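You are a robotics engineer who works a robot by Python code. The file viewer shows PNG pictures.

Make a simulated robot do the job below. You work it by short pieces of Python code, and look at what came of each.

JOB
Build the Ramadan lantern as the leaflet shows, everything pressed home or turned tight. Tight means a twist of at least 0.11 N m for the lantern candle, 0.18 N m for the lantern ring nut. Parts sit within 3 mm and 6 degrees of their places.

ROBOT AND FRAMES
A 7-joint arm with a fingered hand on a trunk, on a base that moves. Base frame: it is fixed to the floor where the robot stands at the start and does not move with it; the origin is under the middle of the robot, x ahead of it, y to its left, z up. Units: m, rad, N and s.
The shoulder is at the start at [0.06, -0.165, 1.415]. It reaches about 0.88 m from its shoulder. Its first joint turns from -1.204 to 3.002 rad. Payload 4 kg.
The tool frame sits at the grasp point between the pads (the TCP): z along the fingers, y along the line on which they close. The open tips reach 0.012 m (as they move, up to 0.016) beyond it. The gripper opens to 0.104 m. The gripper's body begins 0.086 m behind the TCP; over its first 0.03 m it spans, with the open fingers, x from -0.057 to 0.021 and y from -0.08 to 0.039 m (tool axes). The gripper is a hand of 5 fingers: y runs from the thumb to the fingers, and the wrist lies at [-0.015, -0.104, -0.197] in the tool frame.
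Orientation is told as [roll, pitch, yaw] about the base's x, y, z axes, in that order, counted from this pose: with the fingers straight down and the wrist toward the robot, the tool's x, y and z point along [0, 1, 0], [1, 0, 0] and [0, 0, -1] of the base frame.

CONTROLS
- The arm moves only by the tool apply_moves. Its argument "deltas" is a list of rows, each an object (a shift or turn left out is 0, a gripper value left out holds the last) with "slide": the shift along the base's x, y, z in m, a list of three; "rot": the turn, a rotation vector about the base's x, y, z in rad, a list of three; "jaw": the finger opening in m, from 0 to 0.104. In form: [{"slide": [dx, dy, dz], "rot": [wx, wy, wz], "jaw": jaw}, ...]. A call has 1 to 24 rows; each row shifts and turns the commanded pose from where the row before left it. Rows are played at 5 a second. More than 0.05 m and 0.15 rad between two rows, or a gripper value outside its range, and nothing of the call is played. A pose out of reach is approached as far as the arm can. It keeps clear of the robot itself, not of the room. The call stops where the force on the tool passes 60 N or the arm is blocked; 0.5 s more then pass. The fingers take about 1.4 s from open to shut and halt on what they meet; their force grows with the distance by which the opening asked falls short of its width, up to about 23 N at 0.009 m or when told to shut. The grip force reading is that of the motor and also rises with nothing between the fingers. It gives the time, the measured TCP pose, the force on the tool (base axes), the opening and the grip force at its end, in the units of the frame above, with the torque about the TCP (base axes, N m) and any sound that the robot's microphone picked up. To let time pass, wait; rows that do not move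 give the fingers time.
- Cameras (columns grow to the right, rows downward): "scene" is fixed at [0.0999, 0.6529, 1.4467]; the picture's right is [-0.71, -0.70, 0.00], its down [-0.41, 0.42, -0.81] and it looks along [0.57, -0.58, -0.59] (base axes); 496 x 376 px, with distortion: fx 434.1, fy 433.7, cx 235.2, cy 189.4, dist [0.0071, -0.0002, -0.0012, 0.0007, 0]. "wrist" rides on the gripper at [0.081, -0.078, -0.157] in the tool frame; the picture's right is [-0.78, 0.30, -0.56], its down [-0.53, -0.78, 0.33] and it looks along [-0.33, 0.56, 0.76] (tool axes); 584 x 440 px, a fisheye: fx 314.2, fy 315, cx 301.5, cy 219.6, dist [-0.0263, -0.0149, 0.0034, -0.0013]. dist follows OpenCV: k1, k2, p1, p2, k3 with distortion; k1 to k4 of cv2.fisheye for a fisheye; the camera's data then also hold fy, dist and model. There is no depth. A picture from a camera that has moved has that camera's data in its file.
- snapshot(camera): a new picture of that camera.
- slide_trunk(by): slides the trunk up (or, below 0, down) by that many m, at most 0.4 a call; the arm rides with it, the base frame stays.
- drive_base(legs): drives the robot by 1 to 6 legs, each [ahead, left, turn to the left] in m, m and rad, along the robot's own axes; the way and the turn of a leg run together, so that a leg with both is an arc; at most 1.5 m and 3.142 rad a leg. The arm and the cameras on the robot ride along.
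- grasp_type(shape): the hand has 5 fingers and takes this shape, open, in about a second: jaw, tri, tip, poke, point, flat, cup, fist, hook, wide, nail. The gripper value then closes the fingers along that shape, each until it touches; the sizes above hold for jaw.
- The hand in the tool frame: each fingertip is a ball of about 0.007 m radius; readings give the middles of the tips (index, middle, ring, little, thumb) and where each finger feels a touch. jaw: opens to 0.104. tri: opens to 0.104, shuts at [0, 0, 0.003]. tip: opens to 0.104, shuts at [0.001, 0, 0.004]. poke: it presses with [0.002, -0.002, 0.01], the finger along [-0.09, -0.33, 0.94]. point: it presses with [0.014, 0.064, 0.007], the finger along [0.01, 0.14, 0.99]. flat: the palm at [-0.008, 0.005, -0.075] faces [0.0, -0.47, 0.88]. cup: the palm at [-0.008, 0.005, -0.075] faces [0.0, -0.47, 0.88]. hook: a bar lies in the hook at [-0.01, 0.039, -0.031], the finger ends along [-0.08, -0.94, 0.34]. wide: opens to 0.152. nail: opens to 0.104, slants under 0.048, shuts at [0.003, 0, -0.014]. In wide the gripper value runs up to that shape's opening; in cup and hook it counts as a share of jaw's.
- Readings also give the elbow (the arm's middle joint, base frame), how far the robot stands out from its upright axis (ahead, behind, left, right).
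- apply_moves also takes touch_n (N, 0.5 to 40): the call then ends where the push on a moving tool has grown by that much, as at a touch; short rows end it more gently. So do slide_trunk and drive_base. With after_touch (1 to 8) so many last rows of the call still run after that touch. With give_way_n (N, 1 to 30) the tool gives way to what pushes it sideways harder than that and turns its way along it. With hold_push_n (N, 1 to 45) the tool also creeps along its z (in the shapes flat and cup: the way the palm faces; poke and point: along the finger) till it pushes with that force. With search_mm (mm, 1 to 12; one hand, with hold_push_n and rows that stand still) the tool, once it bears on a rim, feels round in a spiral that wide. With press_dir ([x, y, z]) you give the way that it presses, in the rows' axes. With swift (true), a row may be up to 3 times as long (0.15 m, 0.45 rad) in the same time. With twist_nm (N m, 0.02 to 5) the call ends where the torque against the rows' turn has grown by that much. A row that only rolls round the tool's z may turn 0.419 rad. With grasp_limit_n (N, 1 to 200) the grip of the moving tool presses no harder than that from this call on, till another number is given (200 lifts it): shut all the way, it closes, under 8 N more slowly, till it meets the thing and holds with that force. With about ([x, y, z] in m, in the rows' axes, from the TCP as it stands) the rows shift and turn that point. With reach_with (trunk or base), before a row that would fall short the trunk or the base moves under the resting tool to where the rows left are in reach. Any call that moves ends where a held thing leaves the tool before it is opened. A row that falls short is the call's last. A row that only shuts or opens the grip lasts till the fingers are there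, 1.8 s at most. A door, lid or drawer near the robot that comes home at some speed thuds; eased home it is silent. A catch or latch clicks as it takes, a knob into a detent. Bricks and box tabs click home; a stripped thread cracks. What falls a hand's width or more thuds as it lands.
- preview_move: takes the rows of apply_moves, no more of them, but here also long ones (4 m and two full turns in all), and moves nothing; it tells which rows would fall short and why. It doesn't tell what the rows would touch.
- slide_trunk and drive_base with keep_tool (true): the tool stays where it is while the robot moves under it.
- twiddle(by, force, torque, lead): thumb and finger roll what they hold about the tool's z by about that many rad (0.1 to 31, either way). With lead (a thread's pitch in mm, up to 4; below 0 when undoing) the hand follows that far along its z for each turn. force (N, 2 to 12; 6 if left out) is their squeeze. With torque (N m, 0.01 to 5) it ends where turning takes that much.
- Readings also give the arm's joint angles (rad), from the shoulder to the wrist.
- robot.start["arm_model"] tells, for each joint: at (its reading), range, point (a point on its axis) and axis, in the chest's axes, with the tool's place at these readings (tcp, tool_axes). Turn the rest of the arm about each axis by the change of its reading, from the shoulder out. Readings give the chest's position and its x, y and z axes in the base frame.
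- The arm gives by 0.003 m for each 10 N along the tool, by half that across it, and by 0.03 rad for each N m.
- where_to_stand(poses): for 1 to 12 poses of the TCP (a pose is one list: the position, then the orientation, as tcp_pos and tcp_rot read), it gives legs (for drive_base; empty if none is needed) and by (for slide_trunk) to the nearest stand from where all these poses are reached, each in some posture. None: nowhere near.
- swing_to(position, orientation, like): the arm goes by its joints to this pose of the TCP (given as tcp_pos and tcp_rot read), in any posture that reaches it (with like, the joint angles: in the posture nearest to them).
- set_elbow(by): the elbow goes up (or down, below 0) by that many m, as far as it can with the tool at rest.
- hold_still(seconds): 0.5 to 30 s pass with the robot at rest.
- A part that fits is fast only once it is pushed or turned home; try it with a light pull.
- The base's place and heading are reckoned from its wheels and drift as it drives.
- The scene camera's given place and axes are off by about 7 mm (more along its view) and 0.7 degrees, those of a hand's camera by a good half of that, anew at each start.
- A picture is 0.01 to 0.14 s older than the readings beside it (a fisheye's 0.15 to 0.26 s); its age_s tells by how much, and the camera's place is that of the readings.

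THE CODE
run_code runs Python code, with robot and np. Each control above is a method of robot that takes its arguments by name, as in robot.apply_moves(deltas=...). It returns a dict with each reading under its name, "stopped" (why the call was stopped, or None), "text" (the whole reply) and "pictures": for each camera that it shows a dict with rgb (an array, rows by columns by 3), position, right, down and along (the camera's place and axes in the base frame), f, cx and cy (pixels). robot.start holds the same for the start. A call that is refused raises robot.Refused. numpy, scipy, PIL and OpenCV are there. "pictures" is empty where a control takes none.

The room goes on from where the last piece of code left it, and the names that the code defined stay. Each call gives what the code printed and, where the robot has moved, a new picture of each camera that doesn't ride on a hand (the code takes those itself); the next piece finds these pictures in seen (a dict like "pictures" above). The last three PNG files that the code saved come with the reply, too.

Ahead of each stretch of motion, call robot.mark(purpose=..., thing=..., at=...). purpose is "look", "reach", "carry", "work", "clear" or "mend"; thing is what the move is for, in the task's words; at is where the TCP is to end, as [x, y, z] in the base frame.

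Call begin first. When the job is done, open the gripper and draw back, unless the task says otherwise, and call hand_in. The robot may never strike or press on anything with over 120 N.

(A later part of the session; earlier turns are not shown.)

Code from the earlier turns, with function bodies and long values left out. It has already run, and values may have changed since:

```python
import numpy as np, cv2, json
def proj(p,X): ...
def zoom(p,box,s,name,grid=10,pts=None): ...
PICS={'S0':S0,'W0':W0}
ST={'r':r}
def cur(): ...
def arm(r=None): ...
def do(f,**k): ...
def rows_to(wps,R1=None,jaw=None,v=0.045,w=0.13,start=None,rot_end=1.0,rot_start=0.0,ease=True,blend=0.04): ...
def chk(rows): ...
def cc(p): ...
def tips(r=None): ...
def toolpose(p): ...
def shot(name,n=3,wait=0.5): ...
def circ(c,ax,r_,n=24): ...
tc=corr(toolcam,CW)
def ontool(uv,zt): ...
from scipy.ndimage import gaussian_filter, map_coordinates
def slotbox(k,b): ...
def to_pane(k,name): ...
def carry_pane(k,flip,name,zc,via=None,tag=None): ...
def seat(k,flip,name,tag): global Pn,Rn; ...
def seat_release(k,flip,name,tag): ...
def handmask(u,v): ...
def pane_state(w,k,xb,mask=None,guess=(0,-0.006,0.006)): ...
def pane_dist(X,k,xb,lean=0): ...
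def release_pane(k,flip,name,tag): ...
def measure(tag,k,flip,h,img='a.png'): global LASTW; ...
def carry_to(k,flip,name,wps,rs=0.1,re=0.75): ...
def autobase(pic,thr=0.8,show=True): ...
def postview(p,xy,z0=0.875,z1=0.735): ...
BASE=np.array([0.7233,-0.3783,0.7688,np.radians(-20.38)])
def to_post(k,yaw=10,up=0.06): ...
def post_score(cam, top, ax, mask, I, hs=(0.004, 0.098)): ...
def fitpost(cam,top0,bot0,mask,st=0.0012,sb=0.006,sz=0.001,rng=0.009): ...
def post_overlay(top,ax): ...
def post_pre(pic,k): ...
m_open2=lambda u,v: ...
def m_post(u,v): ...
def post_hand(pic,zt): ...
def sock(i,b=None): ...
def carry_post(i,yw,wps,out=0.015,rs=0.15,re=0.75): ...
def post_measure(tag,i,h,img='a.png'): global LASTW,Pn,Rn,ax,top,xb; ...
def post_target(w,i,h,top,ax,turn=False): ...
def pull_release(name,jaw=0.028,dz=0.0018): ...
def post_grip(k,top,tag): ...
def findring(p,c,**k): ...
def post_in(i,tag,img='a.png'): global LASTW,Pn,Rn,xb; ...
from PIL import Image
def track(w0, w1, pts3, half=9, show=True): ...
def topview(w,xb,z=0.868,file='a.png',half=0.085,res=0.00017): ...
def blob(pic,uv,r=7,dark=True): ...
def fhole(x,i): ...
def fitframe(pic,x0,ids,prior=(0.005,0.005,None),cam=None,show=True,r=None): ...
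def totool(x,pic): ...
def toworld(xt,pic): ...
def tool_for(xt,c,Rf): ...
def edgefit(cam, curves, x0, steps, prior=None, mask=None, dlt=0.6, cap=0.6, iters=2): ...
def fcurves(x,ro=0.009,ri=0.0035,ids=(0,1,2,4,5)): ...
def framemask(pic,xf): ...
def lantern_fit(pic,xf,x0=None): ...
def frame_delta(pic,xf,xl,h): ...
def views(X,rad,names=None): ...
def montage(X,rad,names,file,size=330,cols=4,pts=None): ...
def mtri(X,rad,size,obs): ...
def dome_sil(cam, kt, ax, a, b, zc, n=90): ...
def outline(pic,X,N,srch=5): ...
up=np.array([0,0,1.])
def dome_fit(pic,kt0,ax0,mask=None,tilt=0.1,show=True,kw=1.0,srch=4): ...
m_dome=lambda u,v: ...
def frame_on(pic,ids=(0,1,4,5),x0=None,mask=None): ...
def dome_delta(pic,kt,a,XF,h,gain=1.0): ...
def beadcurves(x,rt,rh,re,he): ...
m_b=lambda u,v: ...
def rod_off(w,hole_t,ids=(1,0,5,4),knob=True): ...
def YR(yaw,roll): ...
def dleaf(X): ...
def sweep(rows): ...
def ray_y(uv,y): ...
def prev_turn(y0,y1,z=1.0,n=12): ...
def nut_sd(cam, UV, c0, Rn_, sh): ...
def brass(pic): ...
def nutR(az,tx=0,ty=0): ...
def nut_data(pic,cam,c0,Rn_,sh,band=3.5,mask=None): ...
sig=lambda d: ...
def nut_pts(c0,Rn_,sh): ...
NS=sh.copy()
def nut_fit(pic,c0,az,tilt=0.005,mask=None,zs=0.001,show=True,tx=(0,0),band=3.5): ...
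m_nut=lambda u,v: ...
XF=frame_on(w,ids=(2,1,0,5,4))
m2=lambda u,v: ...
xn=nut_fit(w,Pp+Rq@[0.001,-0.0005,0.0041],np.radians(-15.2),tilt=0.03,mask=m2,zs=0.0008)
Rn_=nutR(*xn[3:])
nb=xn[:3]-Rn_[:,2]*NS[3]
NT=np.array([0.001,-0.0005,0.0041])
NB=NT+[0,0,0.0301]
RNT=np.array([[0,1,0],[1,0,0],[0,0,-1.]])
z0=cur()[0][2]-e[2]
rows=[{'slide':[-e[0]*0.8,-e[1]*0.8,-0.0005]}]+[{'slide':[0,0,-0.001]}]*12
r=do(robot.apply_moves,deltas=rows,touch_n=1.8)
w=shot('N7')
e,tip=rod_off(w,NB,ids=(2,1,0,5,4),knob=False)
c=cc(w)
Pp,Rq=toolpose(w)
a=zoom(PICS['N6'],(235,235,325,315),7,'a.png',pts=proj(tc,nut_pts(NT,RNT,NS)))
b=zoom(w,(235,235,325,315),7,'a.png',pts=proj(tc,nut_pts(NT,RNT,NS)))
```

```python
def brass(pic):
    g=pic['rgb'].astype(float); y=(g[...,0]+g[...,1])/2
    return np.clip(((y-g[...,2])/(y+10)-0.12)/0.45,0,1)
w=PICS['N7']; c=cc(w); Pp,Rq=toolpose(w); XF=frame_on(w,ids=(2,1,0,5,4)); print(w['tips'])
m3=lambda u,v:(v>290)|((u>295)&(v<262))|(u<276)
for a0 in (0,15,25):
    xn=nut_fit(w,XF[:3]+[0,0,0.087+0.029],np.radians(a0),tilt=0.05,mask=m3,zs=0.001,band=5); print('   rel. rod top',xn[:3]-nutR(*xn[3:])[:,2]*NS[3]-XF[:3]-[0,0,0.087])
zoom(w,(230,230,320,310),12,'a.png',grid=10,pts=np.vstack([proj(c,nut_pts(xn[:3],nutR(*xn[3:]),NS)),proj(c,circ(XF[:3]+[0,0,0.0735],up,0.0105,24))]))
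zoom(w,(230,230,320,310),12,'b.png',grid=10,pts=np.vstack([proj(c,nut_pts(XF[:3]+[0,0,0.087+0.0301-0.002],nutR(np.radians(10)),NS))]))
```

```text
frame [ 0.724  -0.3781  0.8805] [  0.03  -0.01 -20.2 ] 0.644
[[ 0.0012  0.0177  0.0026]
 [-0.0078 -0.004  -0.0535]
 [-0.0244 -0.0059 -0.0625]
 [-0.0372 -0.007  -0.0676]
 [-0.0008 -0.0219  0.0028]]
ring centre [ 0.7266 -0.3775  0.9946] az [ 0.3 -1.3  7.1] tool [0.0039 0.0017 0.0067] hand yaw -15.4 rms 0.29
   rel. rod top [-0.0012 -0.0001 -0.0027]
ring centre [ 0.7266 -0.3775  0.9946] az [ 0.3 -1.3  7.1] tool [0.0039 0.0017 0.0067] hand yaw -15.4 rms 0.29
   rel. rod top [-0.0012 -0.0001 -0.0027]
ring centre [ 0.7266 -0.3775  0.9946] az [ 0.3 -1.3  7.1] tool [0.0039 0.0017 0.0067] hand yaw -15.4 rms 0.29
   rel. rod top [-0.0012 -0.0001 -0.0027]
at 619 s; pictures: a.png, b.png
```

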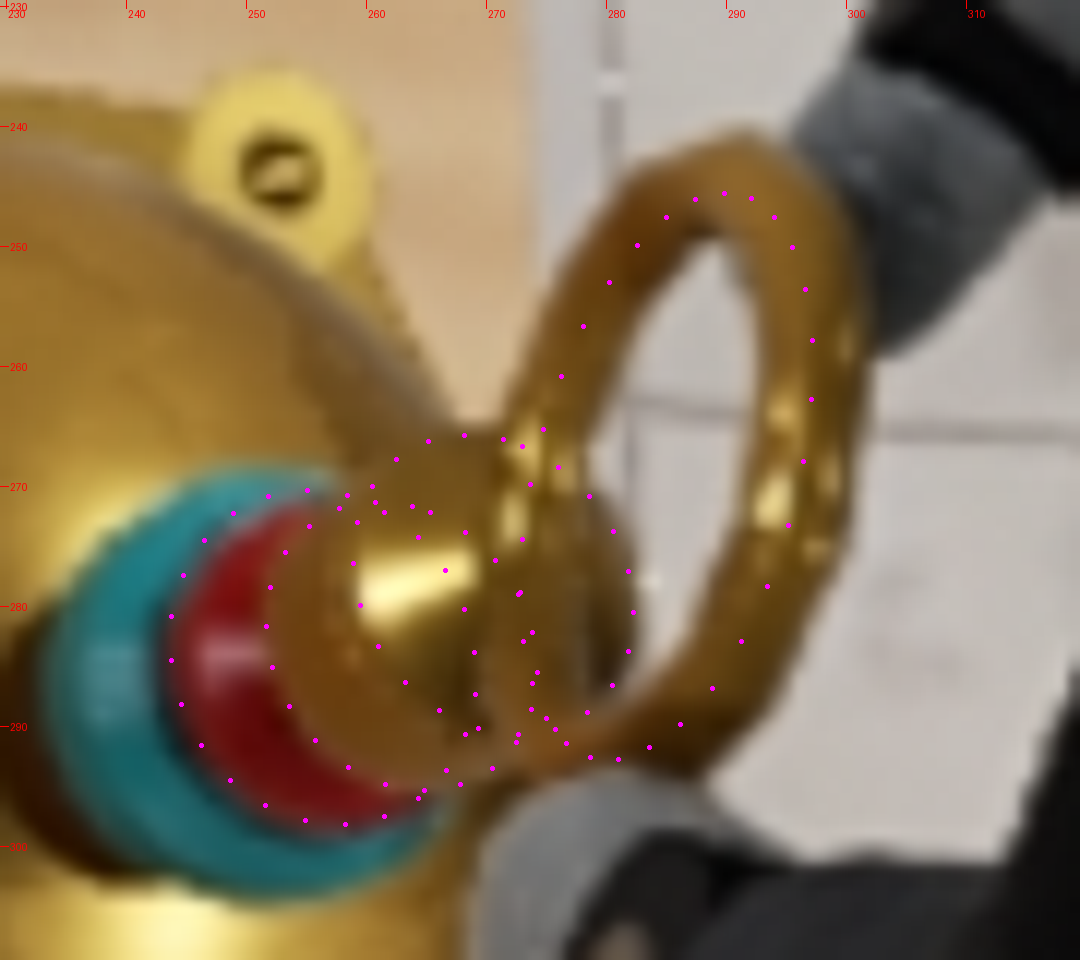

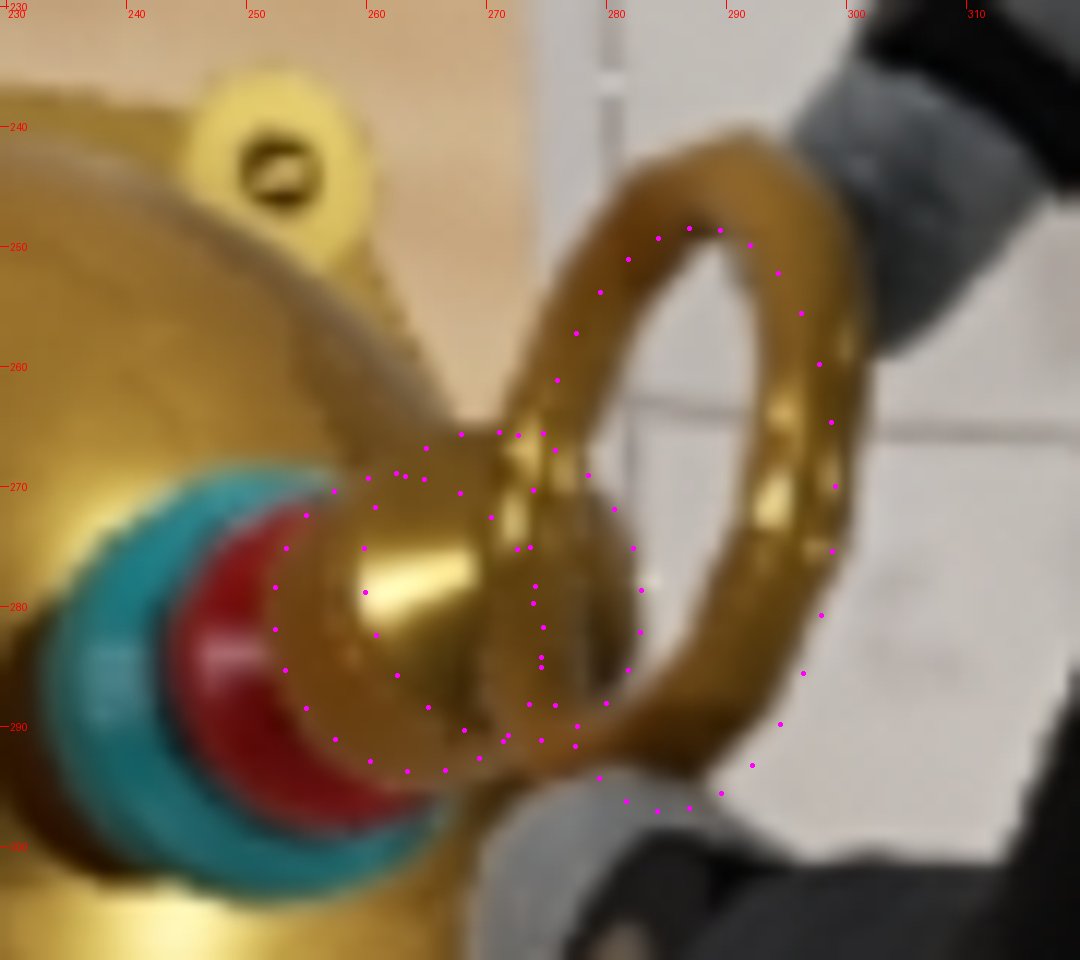

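```python
robot.mark(purpose='mend',thing='ring nut',at=cur()[0].tolist())
r=do(robot.apply_moves,deltas=[{},{},{'jaw':0.031},{},{'jaw':0.035},{},{'jaw':0.040},{}],grasp_limit_n=1); tips()
w=shot('N8'); c=cc(w); XF=frame_on(w,ids=(2,1,0,5,4))
m3=lambda u,v:(v>294)|((u>295)&(v<255))|(u<276)
xn=nut_fit(w,XF[:3]+[0,0,0.087+0.028],np.radians(0),tilt=0.05,mask=m3,zs=0.001,band=5); print('   rel. rod top',xn[:3]-nutR(*xn[3:])[:,2]*NS[3]-XF[:3]-[0,0,0.087])
zoom(w,(230,230,320,310),12,'a.png',grid=10,pts=np.vstack([proj(c,nut_pts(xn[:3],nutR(*xn[3:]),NS))]))
```

```text
t 621.1 pos [0.7252, -0.3797, 1.0028] rot [  0.2  -0.1 -15.3] F [-0.3, 0.0, 0.3] T [-0.01, 0.0, 0.01] gap 0.0391 ff 0.0
   > mean force: [-0.3, -0.02, 0.21]
   > heard: pop
   tips [[-0.0004, 0.0269, 0.0037], [-0.008, -0.0039, -0.047], [-0.025, -0.0064, -0.0558], [-0.0371, -0.0086, -0.0621], [0.0006, -0.028, 0.0027]]
frame [ 0.7227 -0.3781  0.881 ] [  0.03  -0.01 -20.19] 0.647
ring centre [ 0.7221 -0.3778  0.9966] az [32.7  1.5  0.3] tool [ 0.0015 -0.0022  0.0062] hand yaw -15.3 rms 0.32
   rel. rod top [-0.0012  0.0009 -0.0015]
at 622 s; pictures: scene, a.png
```

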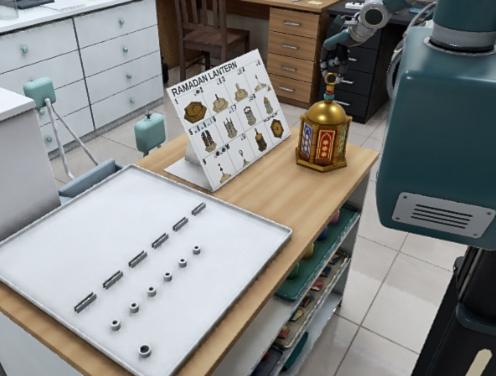

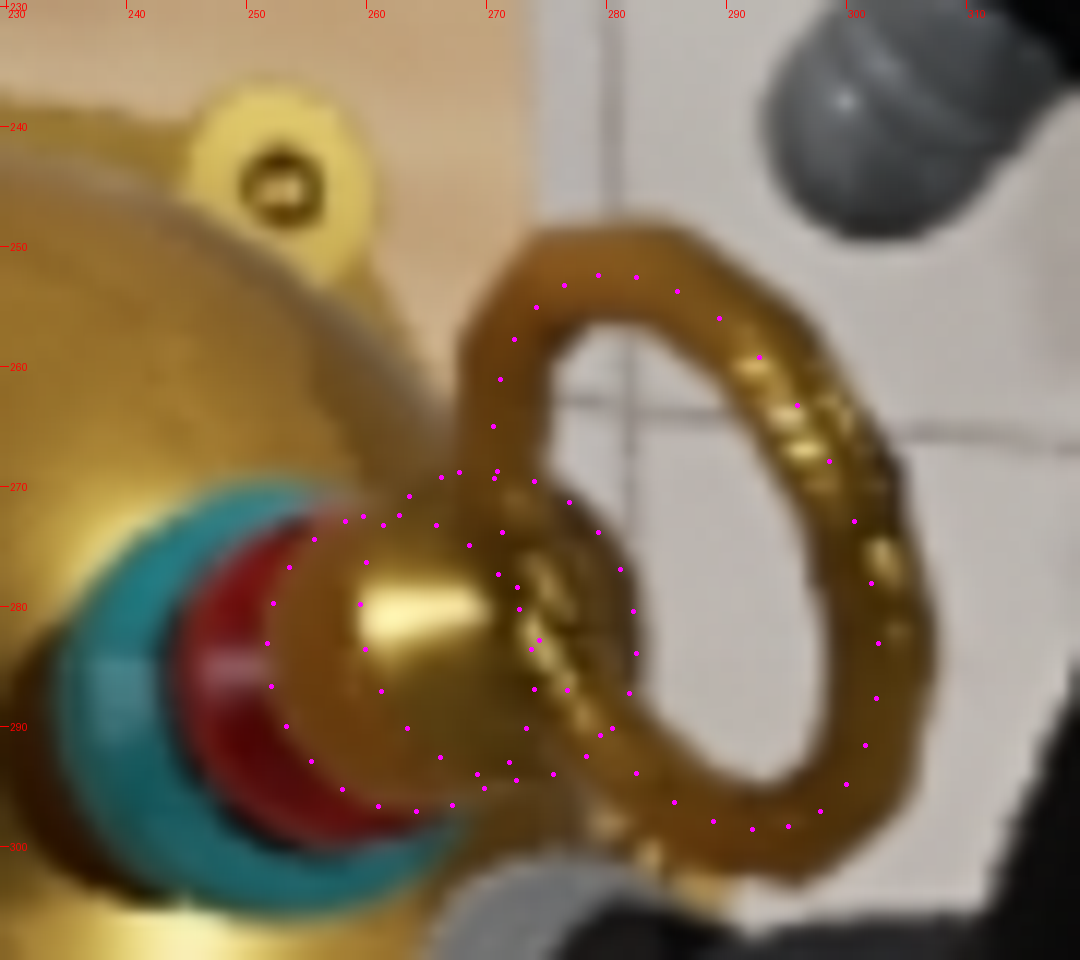

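```python
w=PICS['N8']; t=w['tips']
def ray_x(uv,x):
    o=np.array(tc['position']); d=ontool(np.array(uv,float),0.0)-o; return o+d*(x-o[0])/d[0]
zoom(w,(255,170,395,345),6.5,'a.png',grid=10,pts=np.vstack([proj(tc,t),proj(tc,np.array([[-0.009,y,z] for y in (0,0.01,0.02,0.03) for z in (-0.03,-0.04,-0.05)]))]))
print(proj(tc,t))
for uv in ((329,257),(323,266),(345,238),(335,238),(338,226)): print(uv,ray_x(uv,-0.009),ray_x(uv,-0.003))
```

```text
[[303.9164 239.0578]
 [353.9284 266.263 ]
 [387.4088 281.726 ]
 [410.2003 292.8467]
 [276.1396 312.7424]]
(329, 257) [-0.009   0.0107 -0.0195] [-0.003   0.0042 -0.0293]
(323, 266) [-0.009   0.0053 -0.0159] [-0.003  -0.0008 -0.0259]
(345, 238) [-0.009   0.0206 -0.0307] [-0.003   0.0135 -0.0396]
(335, 238) [-0.009   0.0246 -0.0199] [-0.003   0.0172 -0.0296]
(338, 226) [-0.009   0.0343 -0.0193] [-0.003   0.0262 -0.029 ]
at 622 s; pictures: a.png
```

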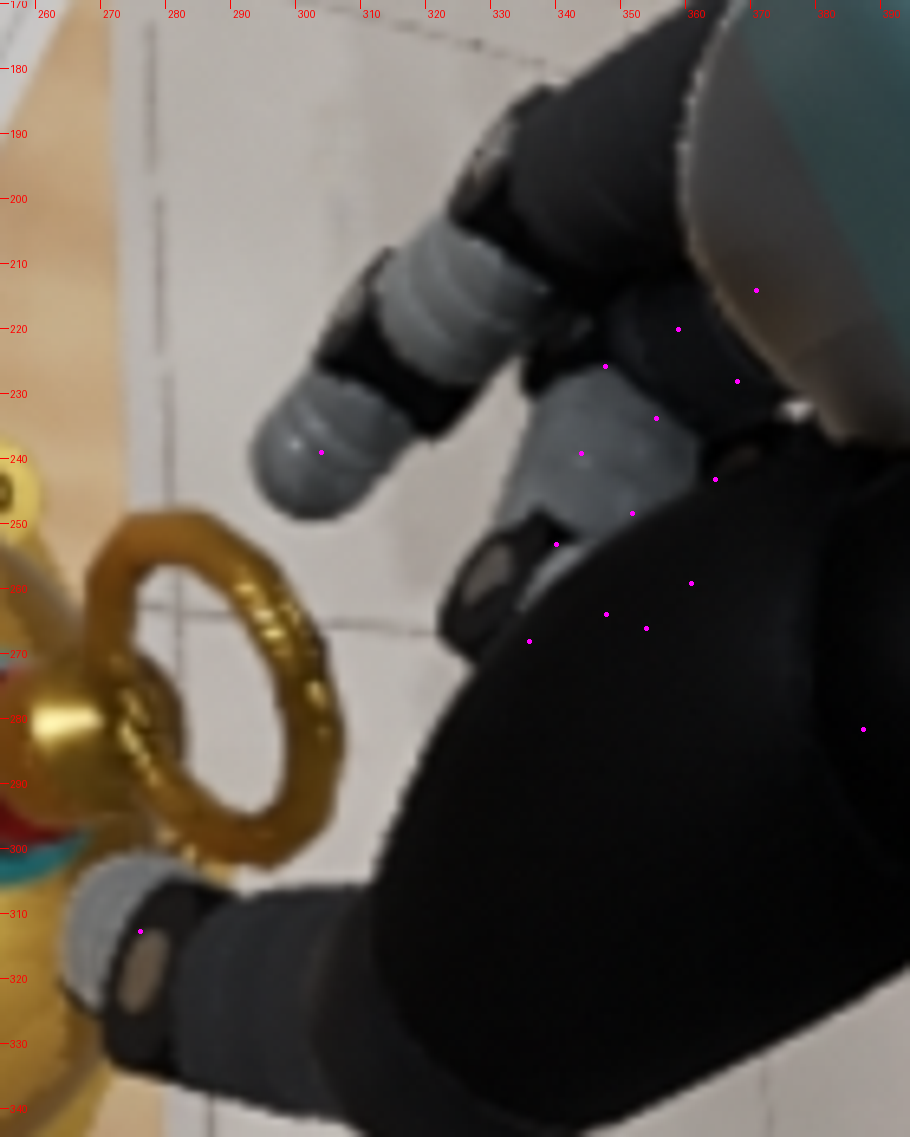

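```python
def hand_yaw():
    R=cur()[1]; return np.degrees(np.arctan2(R[1,1],R[0,1]))
def nut_state(tag,az0,dz0,ids=None,img='a.png',wait=0.5):
    w=shot(tag,wait=wait); c=cc(w); Pp,Rq=toolpose(w); hy=hand_yaw()
    if ids is None:   # bosses on the camera's side of the hand
        ids=[i for i in range(6) if (Rq.T@(fhole(np.r_[BASE[:2],0.881,0,0,BASE[3]],i)-Pp))@[0.8,-0.35,0]>-0.035]
    XF=frame_on(w,ids=ids,x0=XF0.copy())
    print('hand yaw %.1f'%hy,'axis in tool',Rq.T@(XF[:3]+[0,0,0.115]-Pp))
    zoom(w,(225,230,325,315),11,img,grid=10,pts=proj(c,nut_pts(XF[:3]+[0,0,0.087+0.0301+dz0],nutR(np.radians(az0)),NS)))
    return w,XF
XF0=np.r_[BASE[:2],0.881,0,0,np.radians(-20.2)]
w=PICS['N8']; Pp,Rq=toolpose(w); ax_t=Rq.T@(XF[:3]+[0,0,0.115]-Pp); print(ax_t)
d=cur()[1]@np.array([ax_t[0]-0.0002,ax_t[1]+0.0005,0]); print(d)
robot.mark(purpose='work',thing='ring nut',at=(cur()[0]+d).tolist())
st=[0.15,0.3,0.38,0.38,0.3,0.2]+[0.15]*7+[0.12,0.08]; print(np.degrees(sum(st)))
rows=[{'rot':[0,0,-a]} for a in st]; rows[0]['slide']=d.tolist(); rows[1]['jaw']=0.03; rows[2]['jaw']=0.021
ok,t=chk(rows); print(ok,t[:100]); assert ok
r=do(robot.apply_moves,deltas=rows,twist_nm=0.08,grasp_limit_n=200); arm(); tips()
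w,XF=nut_state('N9',hand_yaw()-34,-0.0035)
```

```text
[ 0.0014 -0.0015  0.0068]
[-0.0007  0.0014  0.    ]
169.59550735872367
True every row is in reach
fingertips at the last pose, as now bent (base frame): [[0.696, -0.376, 0.998]
t 625.7 pos [0.7229, -0.379, 1.0031] rot [ -0.2  -0.1 175.4] F [0.0, -0.7, -0.3] T [-0.03, 0.01, -0.02] gap 0.0192 ff 0.1
   > touch: [[-0.0057, 0.0159, 0.0038], -, -, -, [0.0048, -0.0136, 0.0038]]
   q [-0.436, 2.053, -0.405, 1.155, 2.351, -1.712, 3.023] elb [0.5444, -0.2922, 1.3391] chest [0.2298, 0.0736, 1.214]
   tips [[-0.001, 0.0176, 0.0044], [-0.009, -0.0031, -0.047], [-0.0246, -0.0068, -0.0548], [-0.0371, -0.0086, -0.0621], [0.0003, -0.0194, 0.0041]]
frame [ 0.7227 -0.377   0.8809] [ -0.04   0.03 -20.2 ] 0.606
hand yaw 175.4 axis in tool [-0.0003  0.0009  0.0067]
at 626 s; pictures: scene, a.png
```

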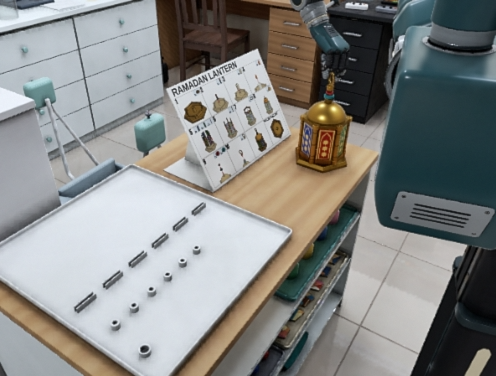

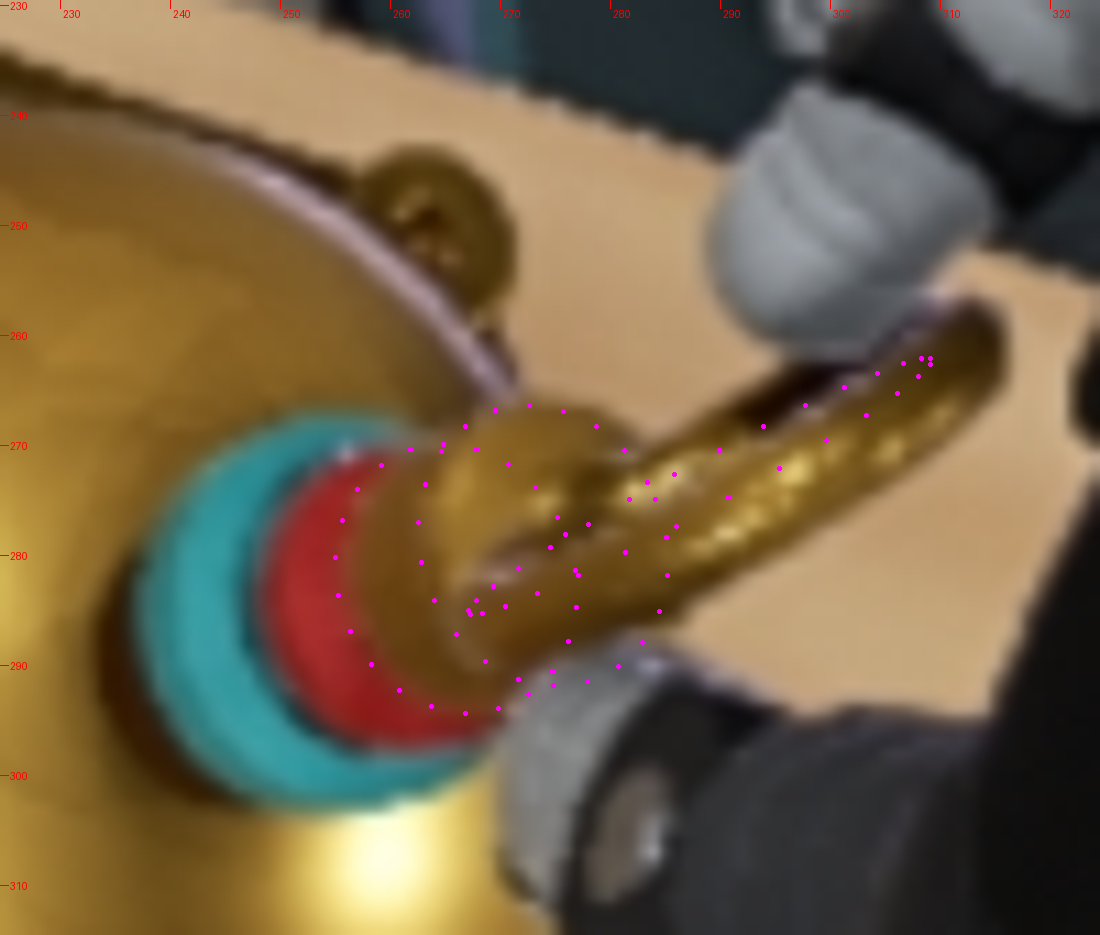

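```python
def nut_height(w,XF,dz0=-0.002,show=True):
    c=cc(w); o=np.array(c['position']); g=c['rgb'].astype(float)
    to=o-XF[:3]; a0=np.arctan2(to[1],to[0])
    def arc(h): a=a0+np.radians(np.arange(-h,h+1,5)); return np.c_[np.cos(a),np.sin(a),0*a]
    def S(X): u=proj(c,X); return np.stack([map_coordinates(g[...,k],[u[:,1],u[:,0]],order=1) for k in range(3)],1)
    red=lambda V:(V[:,0]-1.0*V[:,1])/(V.sum(1)+20)
    out=[]
    for r_,z0,N,sg in ((0.009,0.087+dz0,arc(50),1),(0.0103,0.0735,arc(50),-1)):
        zs=z0+np.arange(-0.004,0.0041,0.0001); sc=[sg*np.mean(red(S(XF[:3]+[0,0,z]+N*(r_+0.0005)))-red(S(XF[:3]+[0,0,z]+N*(r_-0.0005)))) for z in zs]
        sc=gaussian_filter(np.array(sc),2); out.append(zs[np.argmax(sc)])
    if show: print('nut bottom %.4f, red rim %.4f over the frame; nut - rim %.4f'%(out[0],out[1],out[0]-out[1]))
    return out
for k in ('N7','N8','N9'):
    X_=frame_on(PICS[k],ids=(2,1,0,5,4)) if k!='N9' else XF
    nut_height(PICS[k],X_)
```

```text
frame [ 0.724  -0.3781  0.8805] [  0.03  -0.01 -20.2 ] 0.644
nut bottom 0.0821, red rim 0.0717 over the frame; nut - rim 0.0104
frame [ 0.7227 -0.3781  0.881 ] [  0.03  -0.01 -20.19] 0.647
nut bottom 0.0817, red rim 0.0720 over the frame; nut - rim 0.0097
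nut bottom 0.0846, red rim 0.0741 over the frame; nut - rim 0.0105
at 626 s; pictures: none, as the robot has not moved
```

```python
def swing_back(ang=3.23,slide=(0,0,0),close=0.021):
    st=np.array([0.15,0.3]+[0.4]*6+[0.25,0.13]); st*=ang/st.sum()
    rows=[{'rot':[0,0,a]} for a in st]; rows[0]['jaw']=0.046; rows[-1]['jaw']=close; rows[4]['slide']=list(slide)
    ok,t=chk(rows); assert ok,t
    r=robot.apply_moves(deltas=rows,touch_n=None) if False else do(robot.apply_moves,deltas=rows); assert not r['stopped']; return r
def stroke(ang=3.23,step=0.26,dz=-0.001,tw=0.08):
    n=int(np.ceil((ang-0.45)/step)); st=[0.1,0.15]+[(ang-0.45)/n]*n+[0.13,0.07]
    rows=[{'rot':[0,0,-a],'slide':[0,0,dz*a/ang]} for a in st]
    ok,t=chk(rows); assert ok,t
    return do(robot.apply_moves,deltas=rows,twist_nm=tw)
r=swing_back(np.radians(187)); arm()
w,XF=nut_state('N10',-38.6,-0.002,img='b.png'); nut_height(w,XF)
```

```text
t 629.5 pos [0.7237, -0.3792, 1.0011] rot [-0.1  0.   2.2] F [-0.3, -0.3, -0.1] T [-0.02, -0.03, 0.02] gap 0.0182 ff 2.7
   > touch: [[-0.0054, 0.0108, -0.0023], -, -, -, [0.0075, -0.0099, -0.0059]]
   q [0.096, 2.363, -1.26, 1.812, 0.792, 0.319, 1.4] elb [0.4367, -0.2843, 1.4427] chest [0.228, 0.0739, 1.2152]
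frame [ 0.7232 -0.3779  0.8817] [  0.01  -0.02 -20.38] 0.612
hand yaw 2.2 axis in tool [ 0.0009 -0.0007  0.0056]
nut bottom 0.0821, red rim 0.0716 over the frame; nut - rim 0.0105
at 630 s; pictures: scene, b.png
```

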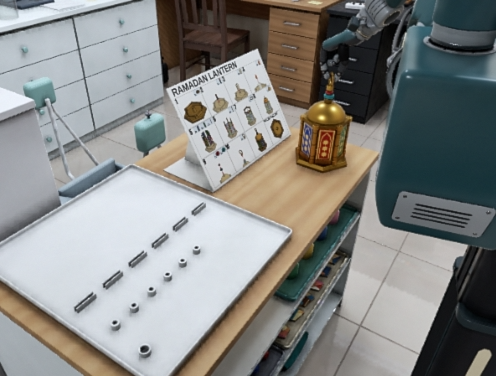

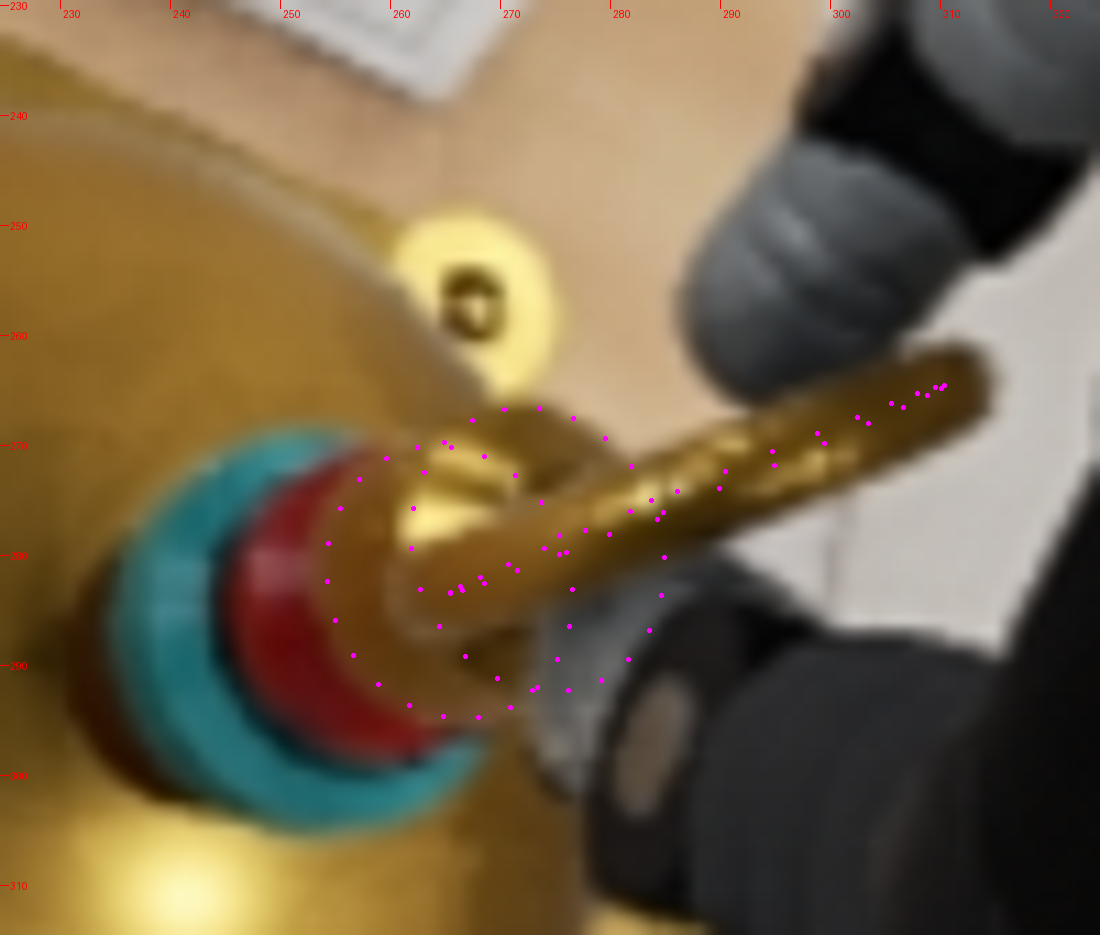

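```python
print(ST['r']['text'])
```

```text
time: 630.0
tcp_pos: [0.7237, -0.3791, 1.0016]
tcp_rot: [0.0, 0.0, 0.039]
contact_force: [0.2, -0.2, 0.7]
mean force: [-0.55, 0.22, -0.3]
torque: [0.01, 0.06, 0.0]
finger_gap: 0.0171
finger_force: 0.0
shape: tip
fingertips: [[0.0011, 0.0135, 0.0033], [-0.009, -0.0042, -0.0534], [-0.0246, -0.006, -0.0611], [-0.0359, -0.0065, -0.0673], [-0.0001, -0.0144, 0.0013]]
joint angles: [0.096, 2.363, -1.26, 1.812, 0.792, 0.321, 1.4]
elbow: [0.4398, -0.2813, 1.4445]
trunk travel left (down, up): [-0.708, 0.202]
robot x, y, heading: [0.2253, 0.0772, 0.42]
stands out: [0.31, 0.24, 0.24, 0.688]
chest position: [0.2279, 0.074, 1.2152]
chest axes: [[0.9122, 0.4097, -0.0005], [-0.4097, 0.9122, 0.0042], [0.0022, -0.0036, 1.0]]
at 630 s; pictures: none, as the robot has not moved
```

```python
def stroke(ang=3.23,step=0.26,dz=-0.001,tw=0.08,jaw=None):
    n=int(np.ceil((ang-0.45)/step)); st=[0.1,0.15]+[(ang-0.45)/n]*n+[0.13,0.07]
    rows=[{'rot':[0,0,-a],'slide':[0,0,dz*a/ang]} for a in st]
    if jaw: rows[0]['jaw']=jaw
    ok,t=chk(rows); assert ok,t
    return do(robot.apply_moves,deltas=rows,twist_nm=tw)
r=stroke(np.radians(184),jaw=0.025,dz=-0.0005); arm(); tips()
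w,XF=nut_state('N11',hand_yaw()-32,-0.003); nut_height(w,XF)
```

```text
t 634.2 pos [0.7223, -0.3793, 1.0024] rot [  0.1  -0.4 178.3] F [0.1, 0.1, 0.5] T [0.02, -0.02, 0.01] gap 0.0217 ff 0.6
   > touch: [-, -, -, -, [0.0052, -0.0123, 0.003]]
   q [-0.454, 2.077, -0.422, 1.171, 2.351, -1.693, 2.974] elb [0.5463, -0.2877, 1.3475] chest [0.23, 0.0748, 1.213]
   tips [[-0.0005, 0.0179, 0.0037], [-0.0079, -0.0044, -0.0479], [-0.0255, -0.0071, -0.0558], [-0.0356, -0.0074, -0.0618], [-0.001, -0.0171, 0.0032]]
frame [ 0.723  -0.3765  0.8805] [ -0.06   0.03 -19.8 ] 0.603
hand yaw 178.3 axis in tool [-0.002   0.0005  0.0072]
nut bottom 0.0845, red rim 0.0740 over the frame; nut - rim 0.0105
at 635 s; pictures: scene, a.png
```

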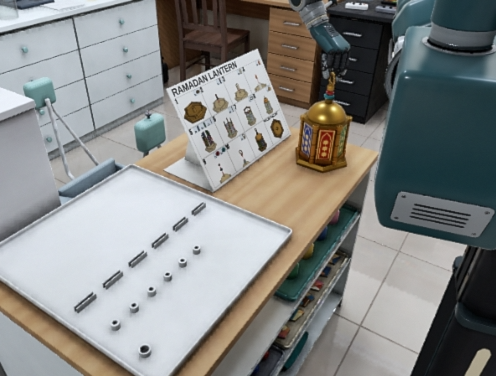

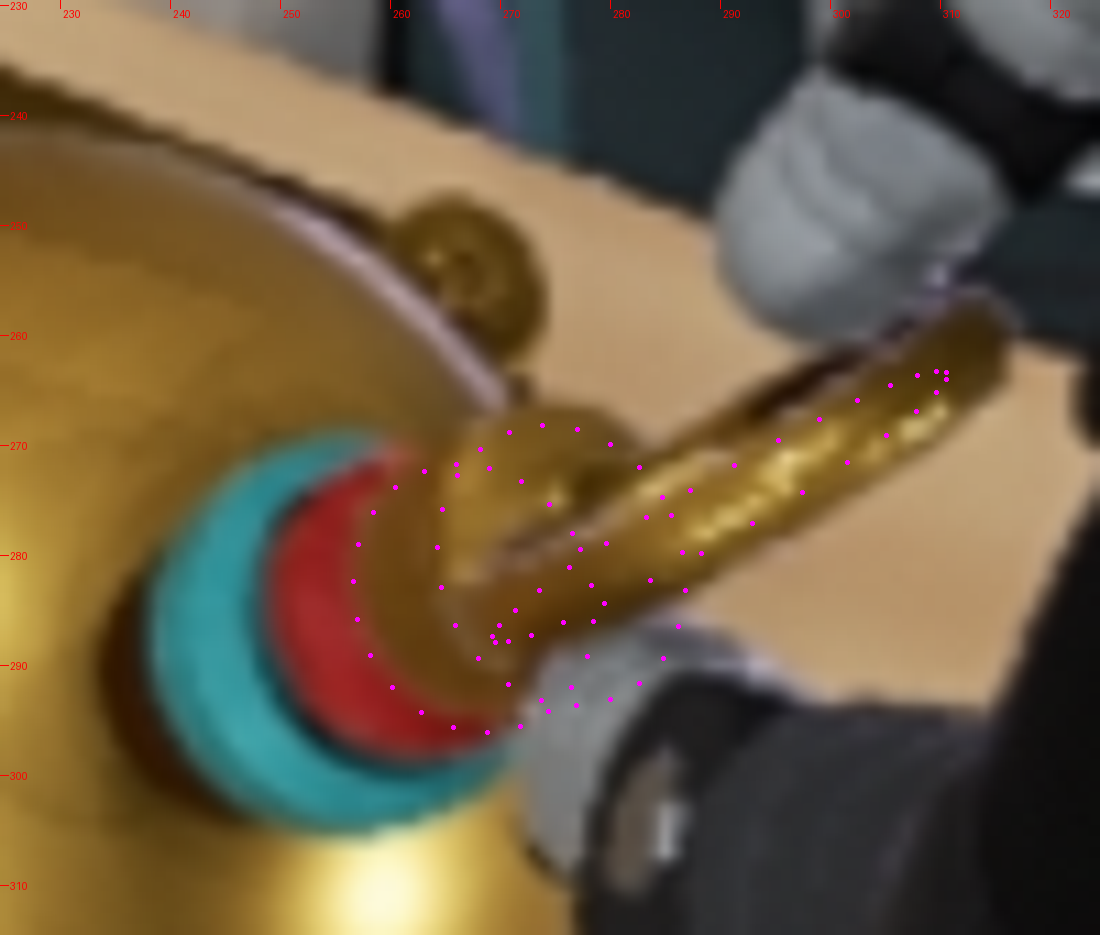

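```python
print(hand_yaw())
robot.mark(purpose='mend',thing='ring nut',at=[BASE[0],BASE[1],0.975])
st=np.array([0.05,0.15,0.25,0.25,0.2,0.1]); st*=np.radians(57.5)/st.sum(); dz=[0.001,0.005,0.009,0.009,0.006,0.002]
rows=[{'rot':[0,0,a],'slide':[0,0,z]} for a,z in zip(st,dz)]; rows[0]['jaw']=0.05
ok,t=chk(rows); assert ok,t
r=do(robot.apply_moves,deltas=rows); arm()
r=do(robot.grasp_type,shape='tri')
w,XF=nut_state('N12',-34,-0.003); tips(); nut_height(w,XF)
zoom(w,(150,150,400,400),4,'a.png',grid=20,pts=proj(cc(w),nut_pts(XF[:3]+[0,0,0.087+0.0301-0.003],nutR(np.radians(-34)),NS)))
```

```text
178.30446584471218
Traceback (most recent call last):
  File "code184", line 6, in <module>
    r=do(robot.apply_moves,deltas=rows); arm()
  File "code13", line 13, in do
    r=f(**k); ST['r']=r; brief(r); return r
Refused: row 3 steps farther than a row can; nothing moved
at 635 s; pictures: scene
```

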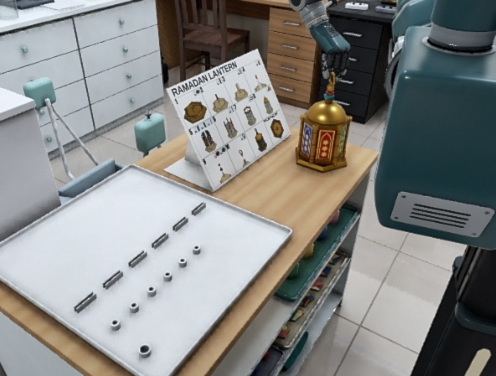

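```python
st=np.array([0.06]+[0.145]*6+[0.08]); st*=np.radians(57.5)/st.sum(); dz=[0.001,0.003,0.005,0.006,0.006,0.006,0.004,0.001]
rows=[{'rot':[0,0,a],'slide':[0,0,z]} for a,z in zip(st,dz)]; rows[0]['jaw']=0.05
ok,t=chk(rows); assert ok,t
r=do(robot.apply_moves,deltas=rows); arm()
r=do(robot.grasp_type,shape='tri')
w,XF=nut_state('N12',-34,-0.003); tips(); nut_height(w,XF)
zoom(w,(150,150,400,400),4,'a.png',grid=20,pts=proj(cc(w),nut_pts(XF[:3]+[0,0,0.087+0.0301-0.003],nutR(np.radians(-34)),NS)))
```

```text
t 636.7 pos [0.7219, -0.3775, 1.0333] rot [  -0.2    0.1 -124.1] F [-0.4, -0.4, 0.6] T [0.02, -0.02, 0.01] gap 0.0482 ff 0.0
   q [-0.143, 2.251, -0.606, 1.646, 1.862, -1.375, 2.426] elb [0.4987, -0.2793, 1.412] chest [0.2286, 0.0748, 1.2148]
t 637.6 pos [0.7219, -0.3776, 1.0333] rot [  -0.2    0.1 -124.2] F [0.0, -0.1, -0.2] T [0.03, -0.04, -0.03] gap 0.0969 ff 0.1
frame [ 0.7222 -0.3778  0.8812] [  0.04  -0.02 -20.11] 0.617
hand yaw -124.3 axis in tool [ 0.0002 -0.0003  0.0381]
   tips [[0.0093, 0.0581, 0.0031], [-0.0086, 0.0592, 0.004], [-0.0251, -0.0069, -0.0552], [-0.0362, -0.0073, -0.0613], [-0.0008, -0.0589, 0.0019]]
nut bottom 0.0830, red rim 0.0731 over the frame; nut - rim 0.0099
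at 638 s; pictures: scene, a.png
```

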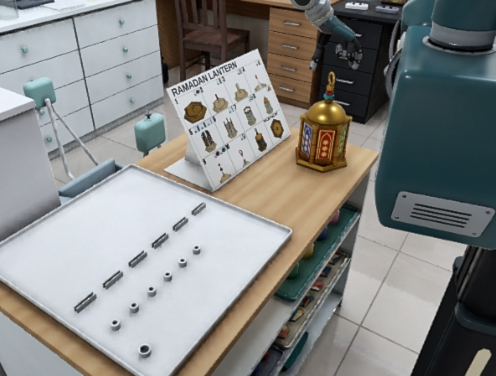

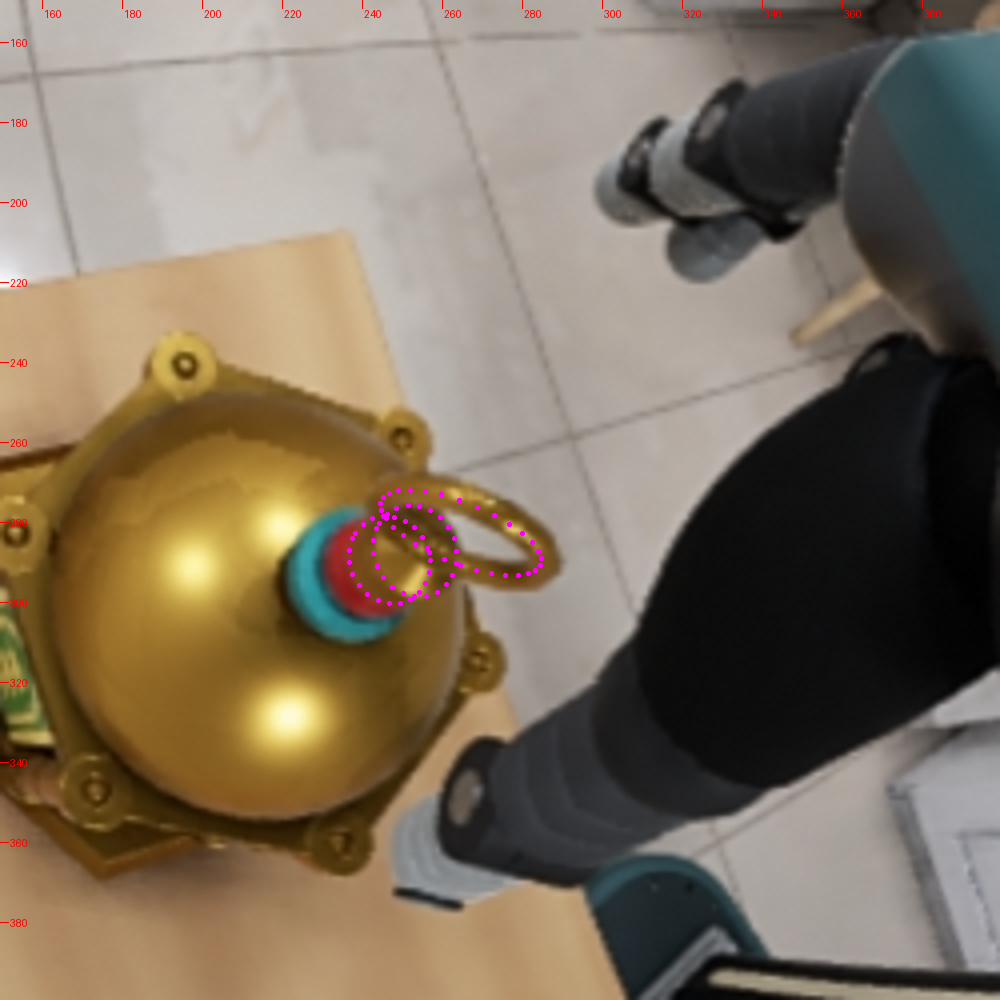

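```python
P,R=cur(); d=R@np.array([0,-0.0012,0.0])+[0,0,-0.0585]
rows=rows_to([P+d*[1,1,0.4],P+d],None,0.034,v=0.012,blend=0.005)
ok,t=chk(rows); assert ok,t
r=do(robot.apply_moves,deltas=rows); arm()
w,XF=nut_state('N13',-34,-0.003); tips()
Pp,Rq=toolpose(w); print('nut bottom in tool',Rq.T@(XF[:3]+[0,0,0.0837]-Pp))
zoom(w,(230,210,360,340),8,'a.png',grid=10,pts=proj(cc(w),nut_pts(XF[:3]+[0,0,0.087+0.0301-0.003],nutR(np.radians(-34)),NS)))
```

```text
t 639.8 pos [0.7239, -0.3771, 0.9767] rot [  -0.3    0.  -124.3] F [0.2, -1.0, -0.4] T [0.0, 0.0, -0.04] gap 0.0345 ff 0.0
   q [-0.258, 2.168, -0.569, 1.637, 1.808, -1.3, 2.506] elb [0.5235, -0.2836, 1.382] chest [0.2293, 0.0751, 1.2128]
frame [ 0.7229 -0.3777  0.8808] [ -0.01   0.01 -19.97] 0.634
hand yaw -124.3 axis in tool [-0.001   0.0006 -0.0196]
   tips [[0.0078, 0.024, 0.0053], [-0.009, 0.0234, 0.0039], [-0.0252, -0.0073, -0.0549], [-0.0369, -0.0084, -0.0616], [0.0014, -0.0246, 0.0035]]
nut bottom in tool [-0.0008  0.0006  0.0117]
at 640 s; pictures: scene, a.png
```

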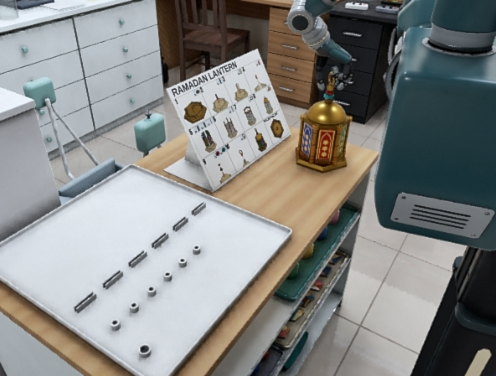

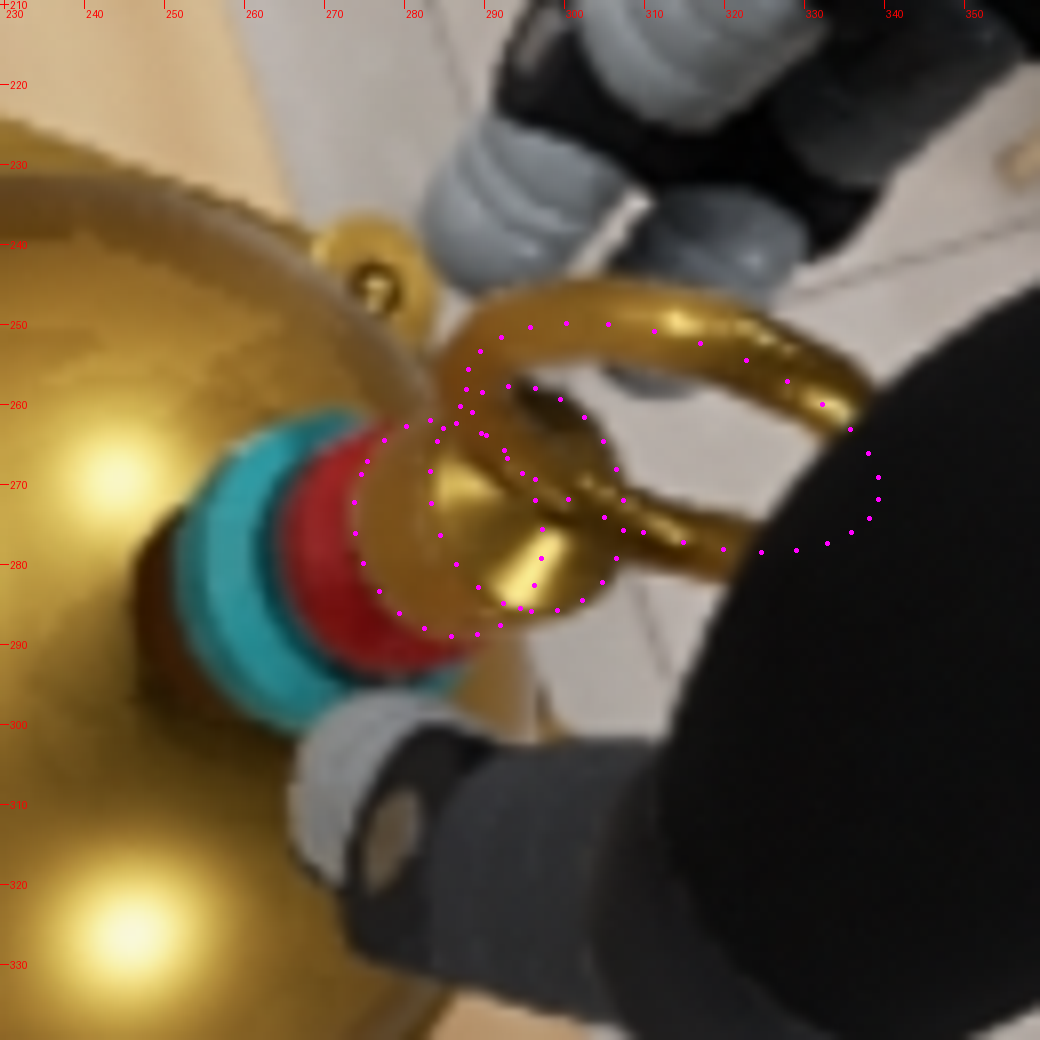

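```python
r=do(robot.apply_moves,deltas=[{'slide':[0,0,-0.001],'jaw':0.024},{'jaw':0.004},{},{},{}],grasp_limit_n=5); tips()
w=shot('N14',wait=0)
r=do(robot.apply_moves,deltas=[{'slide':[0,0,0.001]}]*3+[{'slide':[0,0,0.002]}]*5,touch_n=1.5); tips()
w=shot('N15'); print(ST['r']['mean force'])
a=zoom(PICS['N14'],(245,230,335,320),7,'a.png'); b=zoom(w,(245,230,335,320),7,'a.png')
Image.fromarray(np.hstack([np.array(a),np.array(b)])).save('a.png')
```

```text
t 642.5 pos [0.724, -0.3778, 0.9747] rot [  -0.3   -0.1 -124. ] F [-0.7, 0.5, 0.0] T [-0.03, 0.03, 0.02] gap 0.0133 ff 4.5
   > mean force: [-0.47, 0.03, 0.25]
   > touch: [[0.0055, 0.0072, 0.004], [-0.0061, 0.0075, 0.0038], -, -, [0.0005, -0.0091, 0.0034]]
   tips [[0.0082, 0.0113, 0.0036], [-0.0092, 0.0118, 0.0052], [-0.0252, -0.0069, -0.0616], [-0.0365, -0.0073, -0.0667], [0.0002, -0.015, 0.0035]]
t 644.0 pos [0.7229, -0.378, 0.9765] rot [  -0.3    0.  -124.2] F [-0.4, 0.9, -1.2] T [0.0, -0.06, 0.0] gap 0.0134 ff 4.8
   > touch: [[0.0062, 0.0081, 0.0042], [-0.0076, 0.0071, 0.0041], -, -, [-0.0005, -0.0093, 0.0026]]
   > stopped in row 5: the force on the tool changed by as much as was asked; the commanded pose now lies on the row's line, as far along as the tool got
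   tips [[0.0091, 0.0116, 0.0039], [-0.0092, 0.0117, 0.0038], [-0.0242, -0.0042, -0.0638], [-0.0361, -0.0059, -0.0683], [0.0018, -0.0149, 0.003]]
[-1.13, -0.22, 0.63]
at 645 s; pictures: scene, a.png
```

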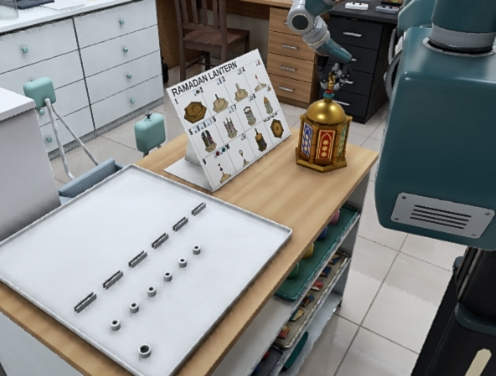

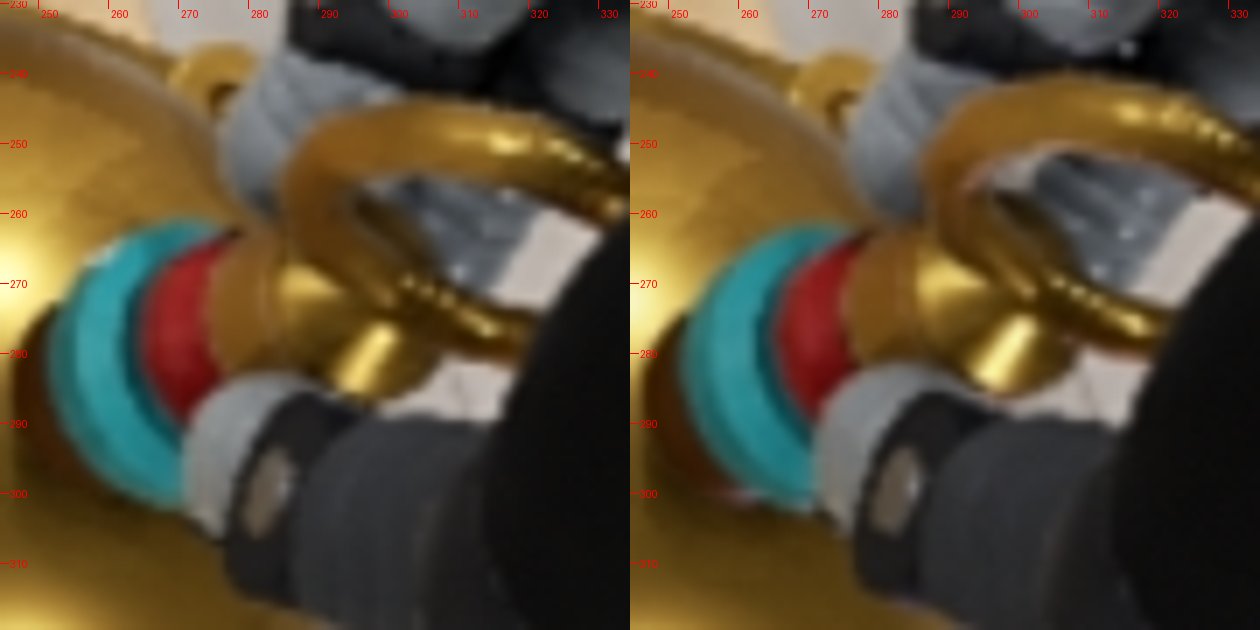

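```python
r=do(robot.apply_moves,deltas=[{'slide':[-0.0003,0,0.0012]},{'slide':[0,0,0.0012]},{},{},{}]); tips()
w=shot('N16',wait=0)
a=zoom(PICS['N14'],(245,230,335,320),7,'a.png'); b=zoom(w,(245,230,335,320),7,'a.png')
Image.fromarray(np.hstack([np.array(a),np.array(b)])).save('a.png')
```

```text
t 645.8 pos [0.7239, -0.3784, 0.9793] rot [  -0.2    0.  -124. ] F [0.9, 0.3, -1.8] T [-0.02, 0.04, -0.01] gap 0.0126 ff 4.1
   > mean force: [-0.29, -0.11, -1.24]
   > touch: [[0.006, 0.0072, 0.0031], [-0.0071, 0.0067, 0.0043], -, -, [0.0, -0.01, 0.0033]]
   tips [[0.0088, 0.0114, 0.0023], [-0.0094, 0.011, 0.0047], [-0.0256, -0.006, -0.0639], [-0.0374, -0.0062, -0.0675], [0.0002, -0.0163, 0.0032]]
at 646 s; pictures: scene, a.png
```

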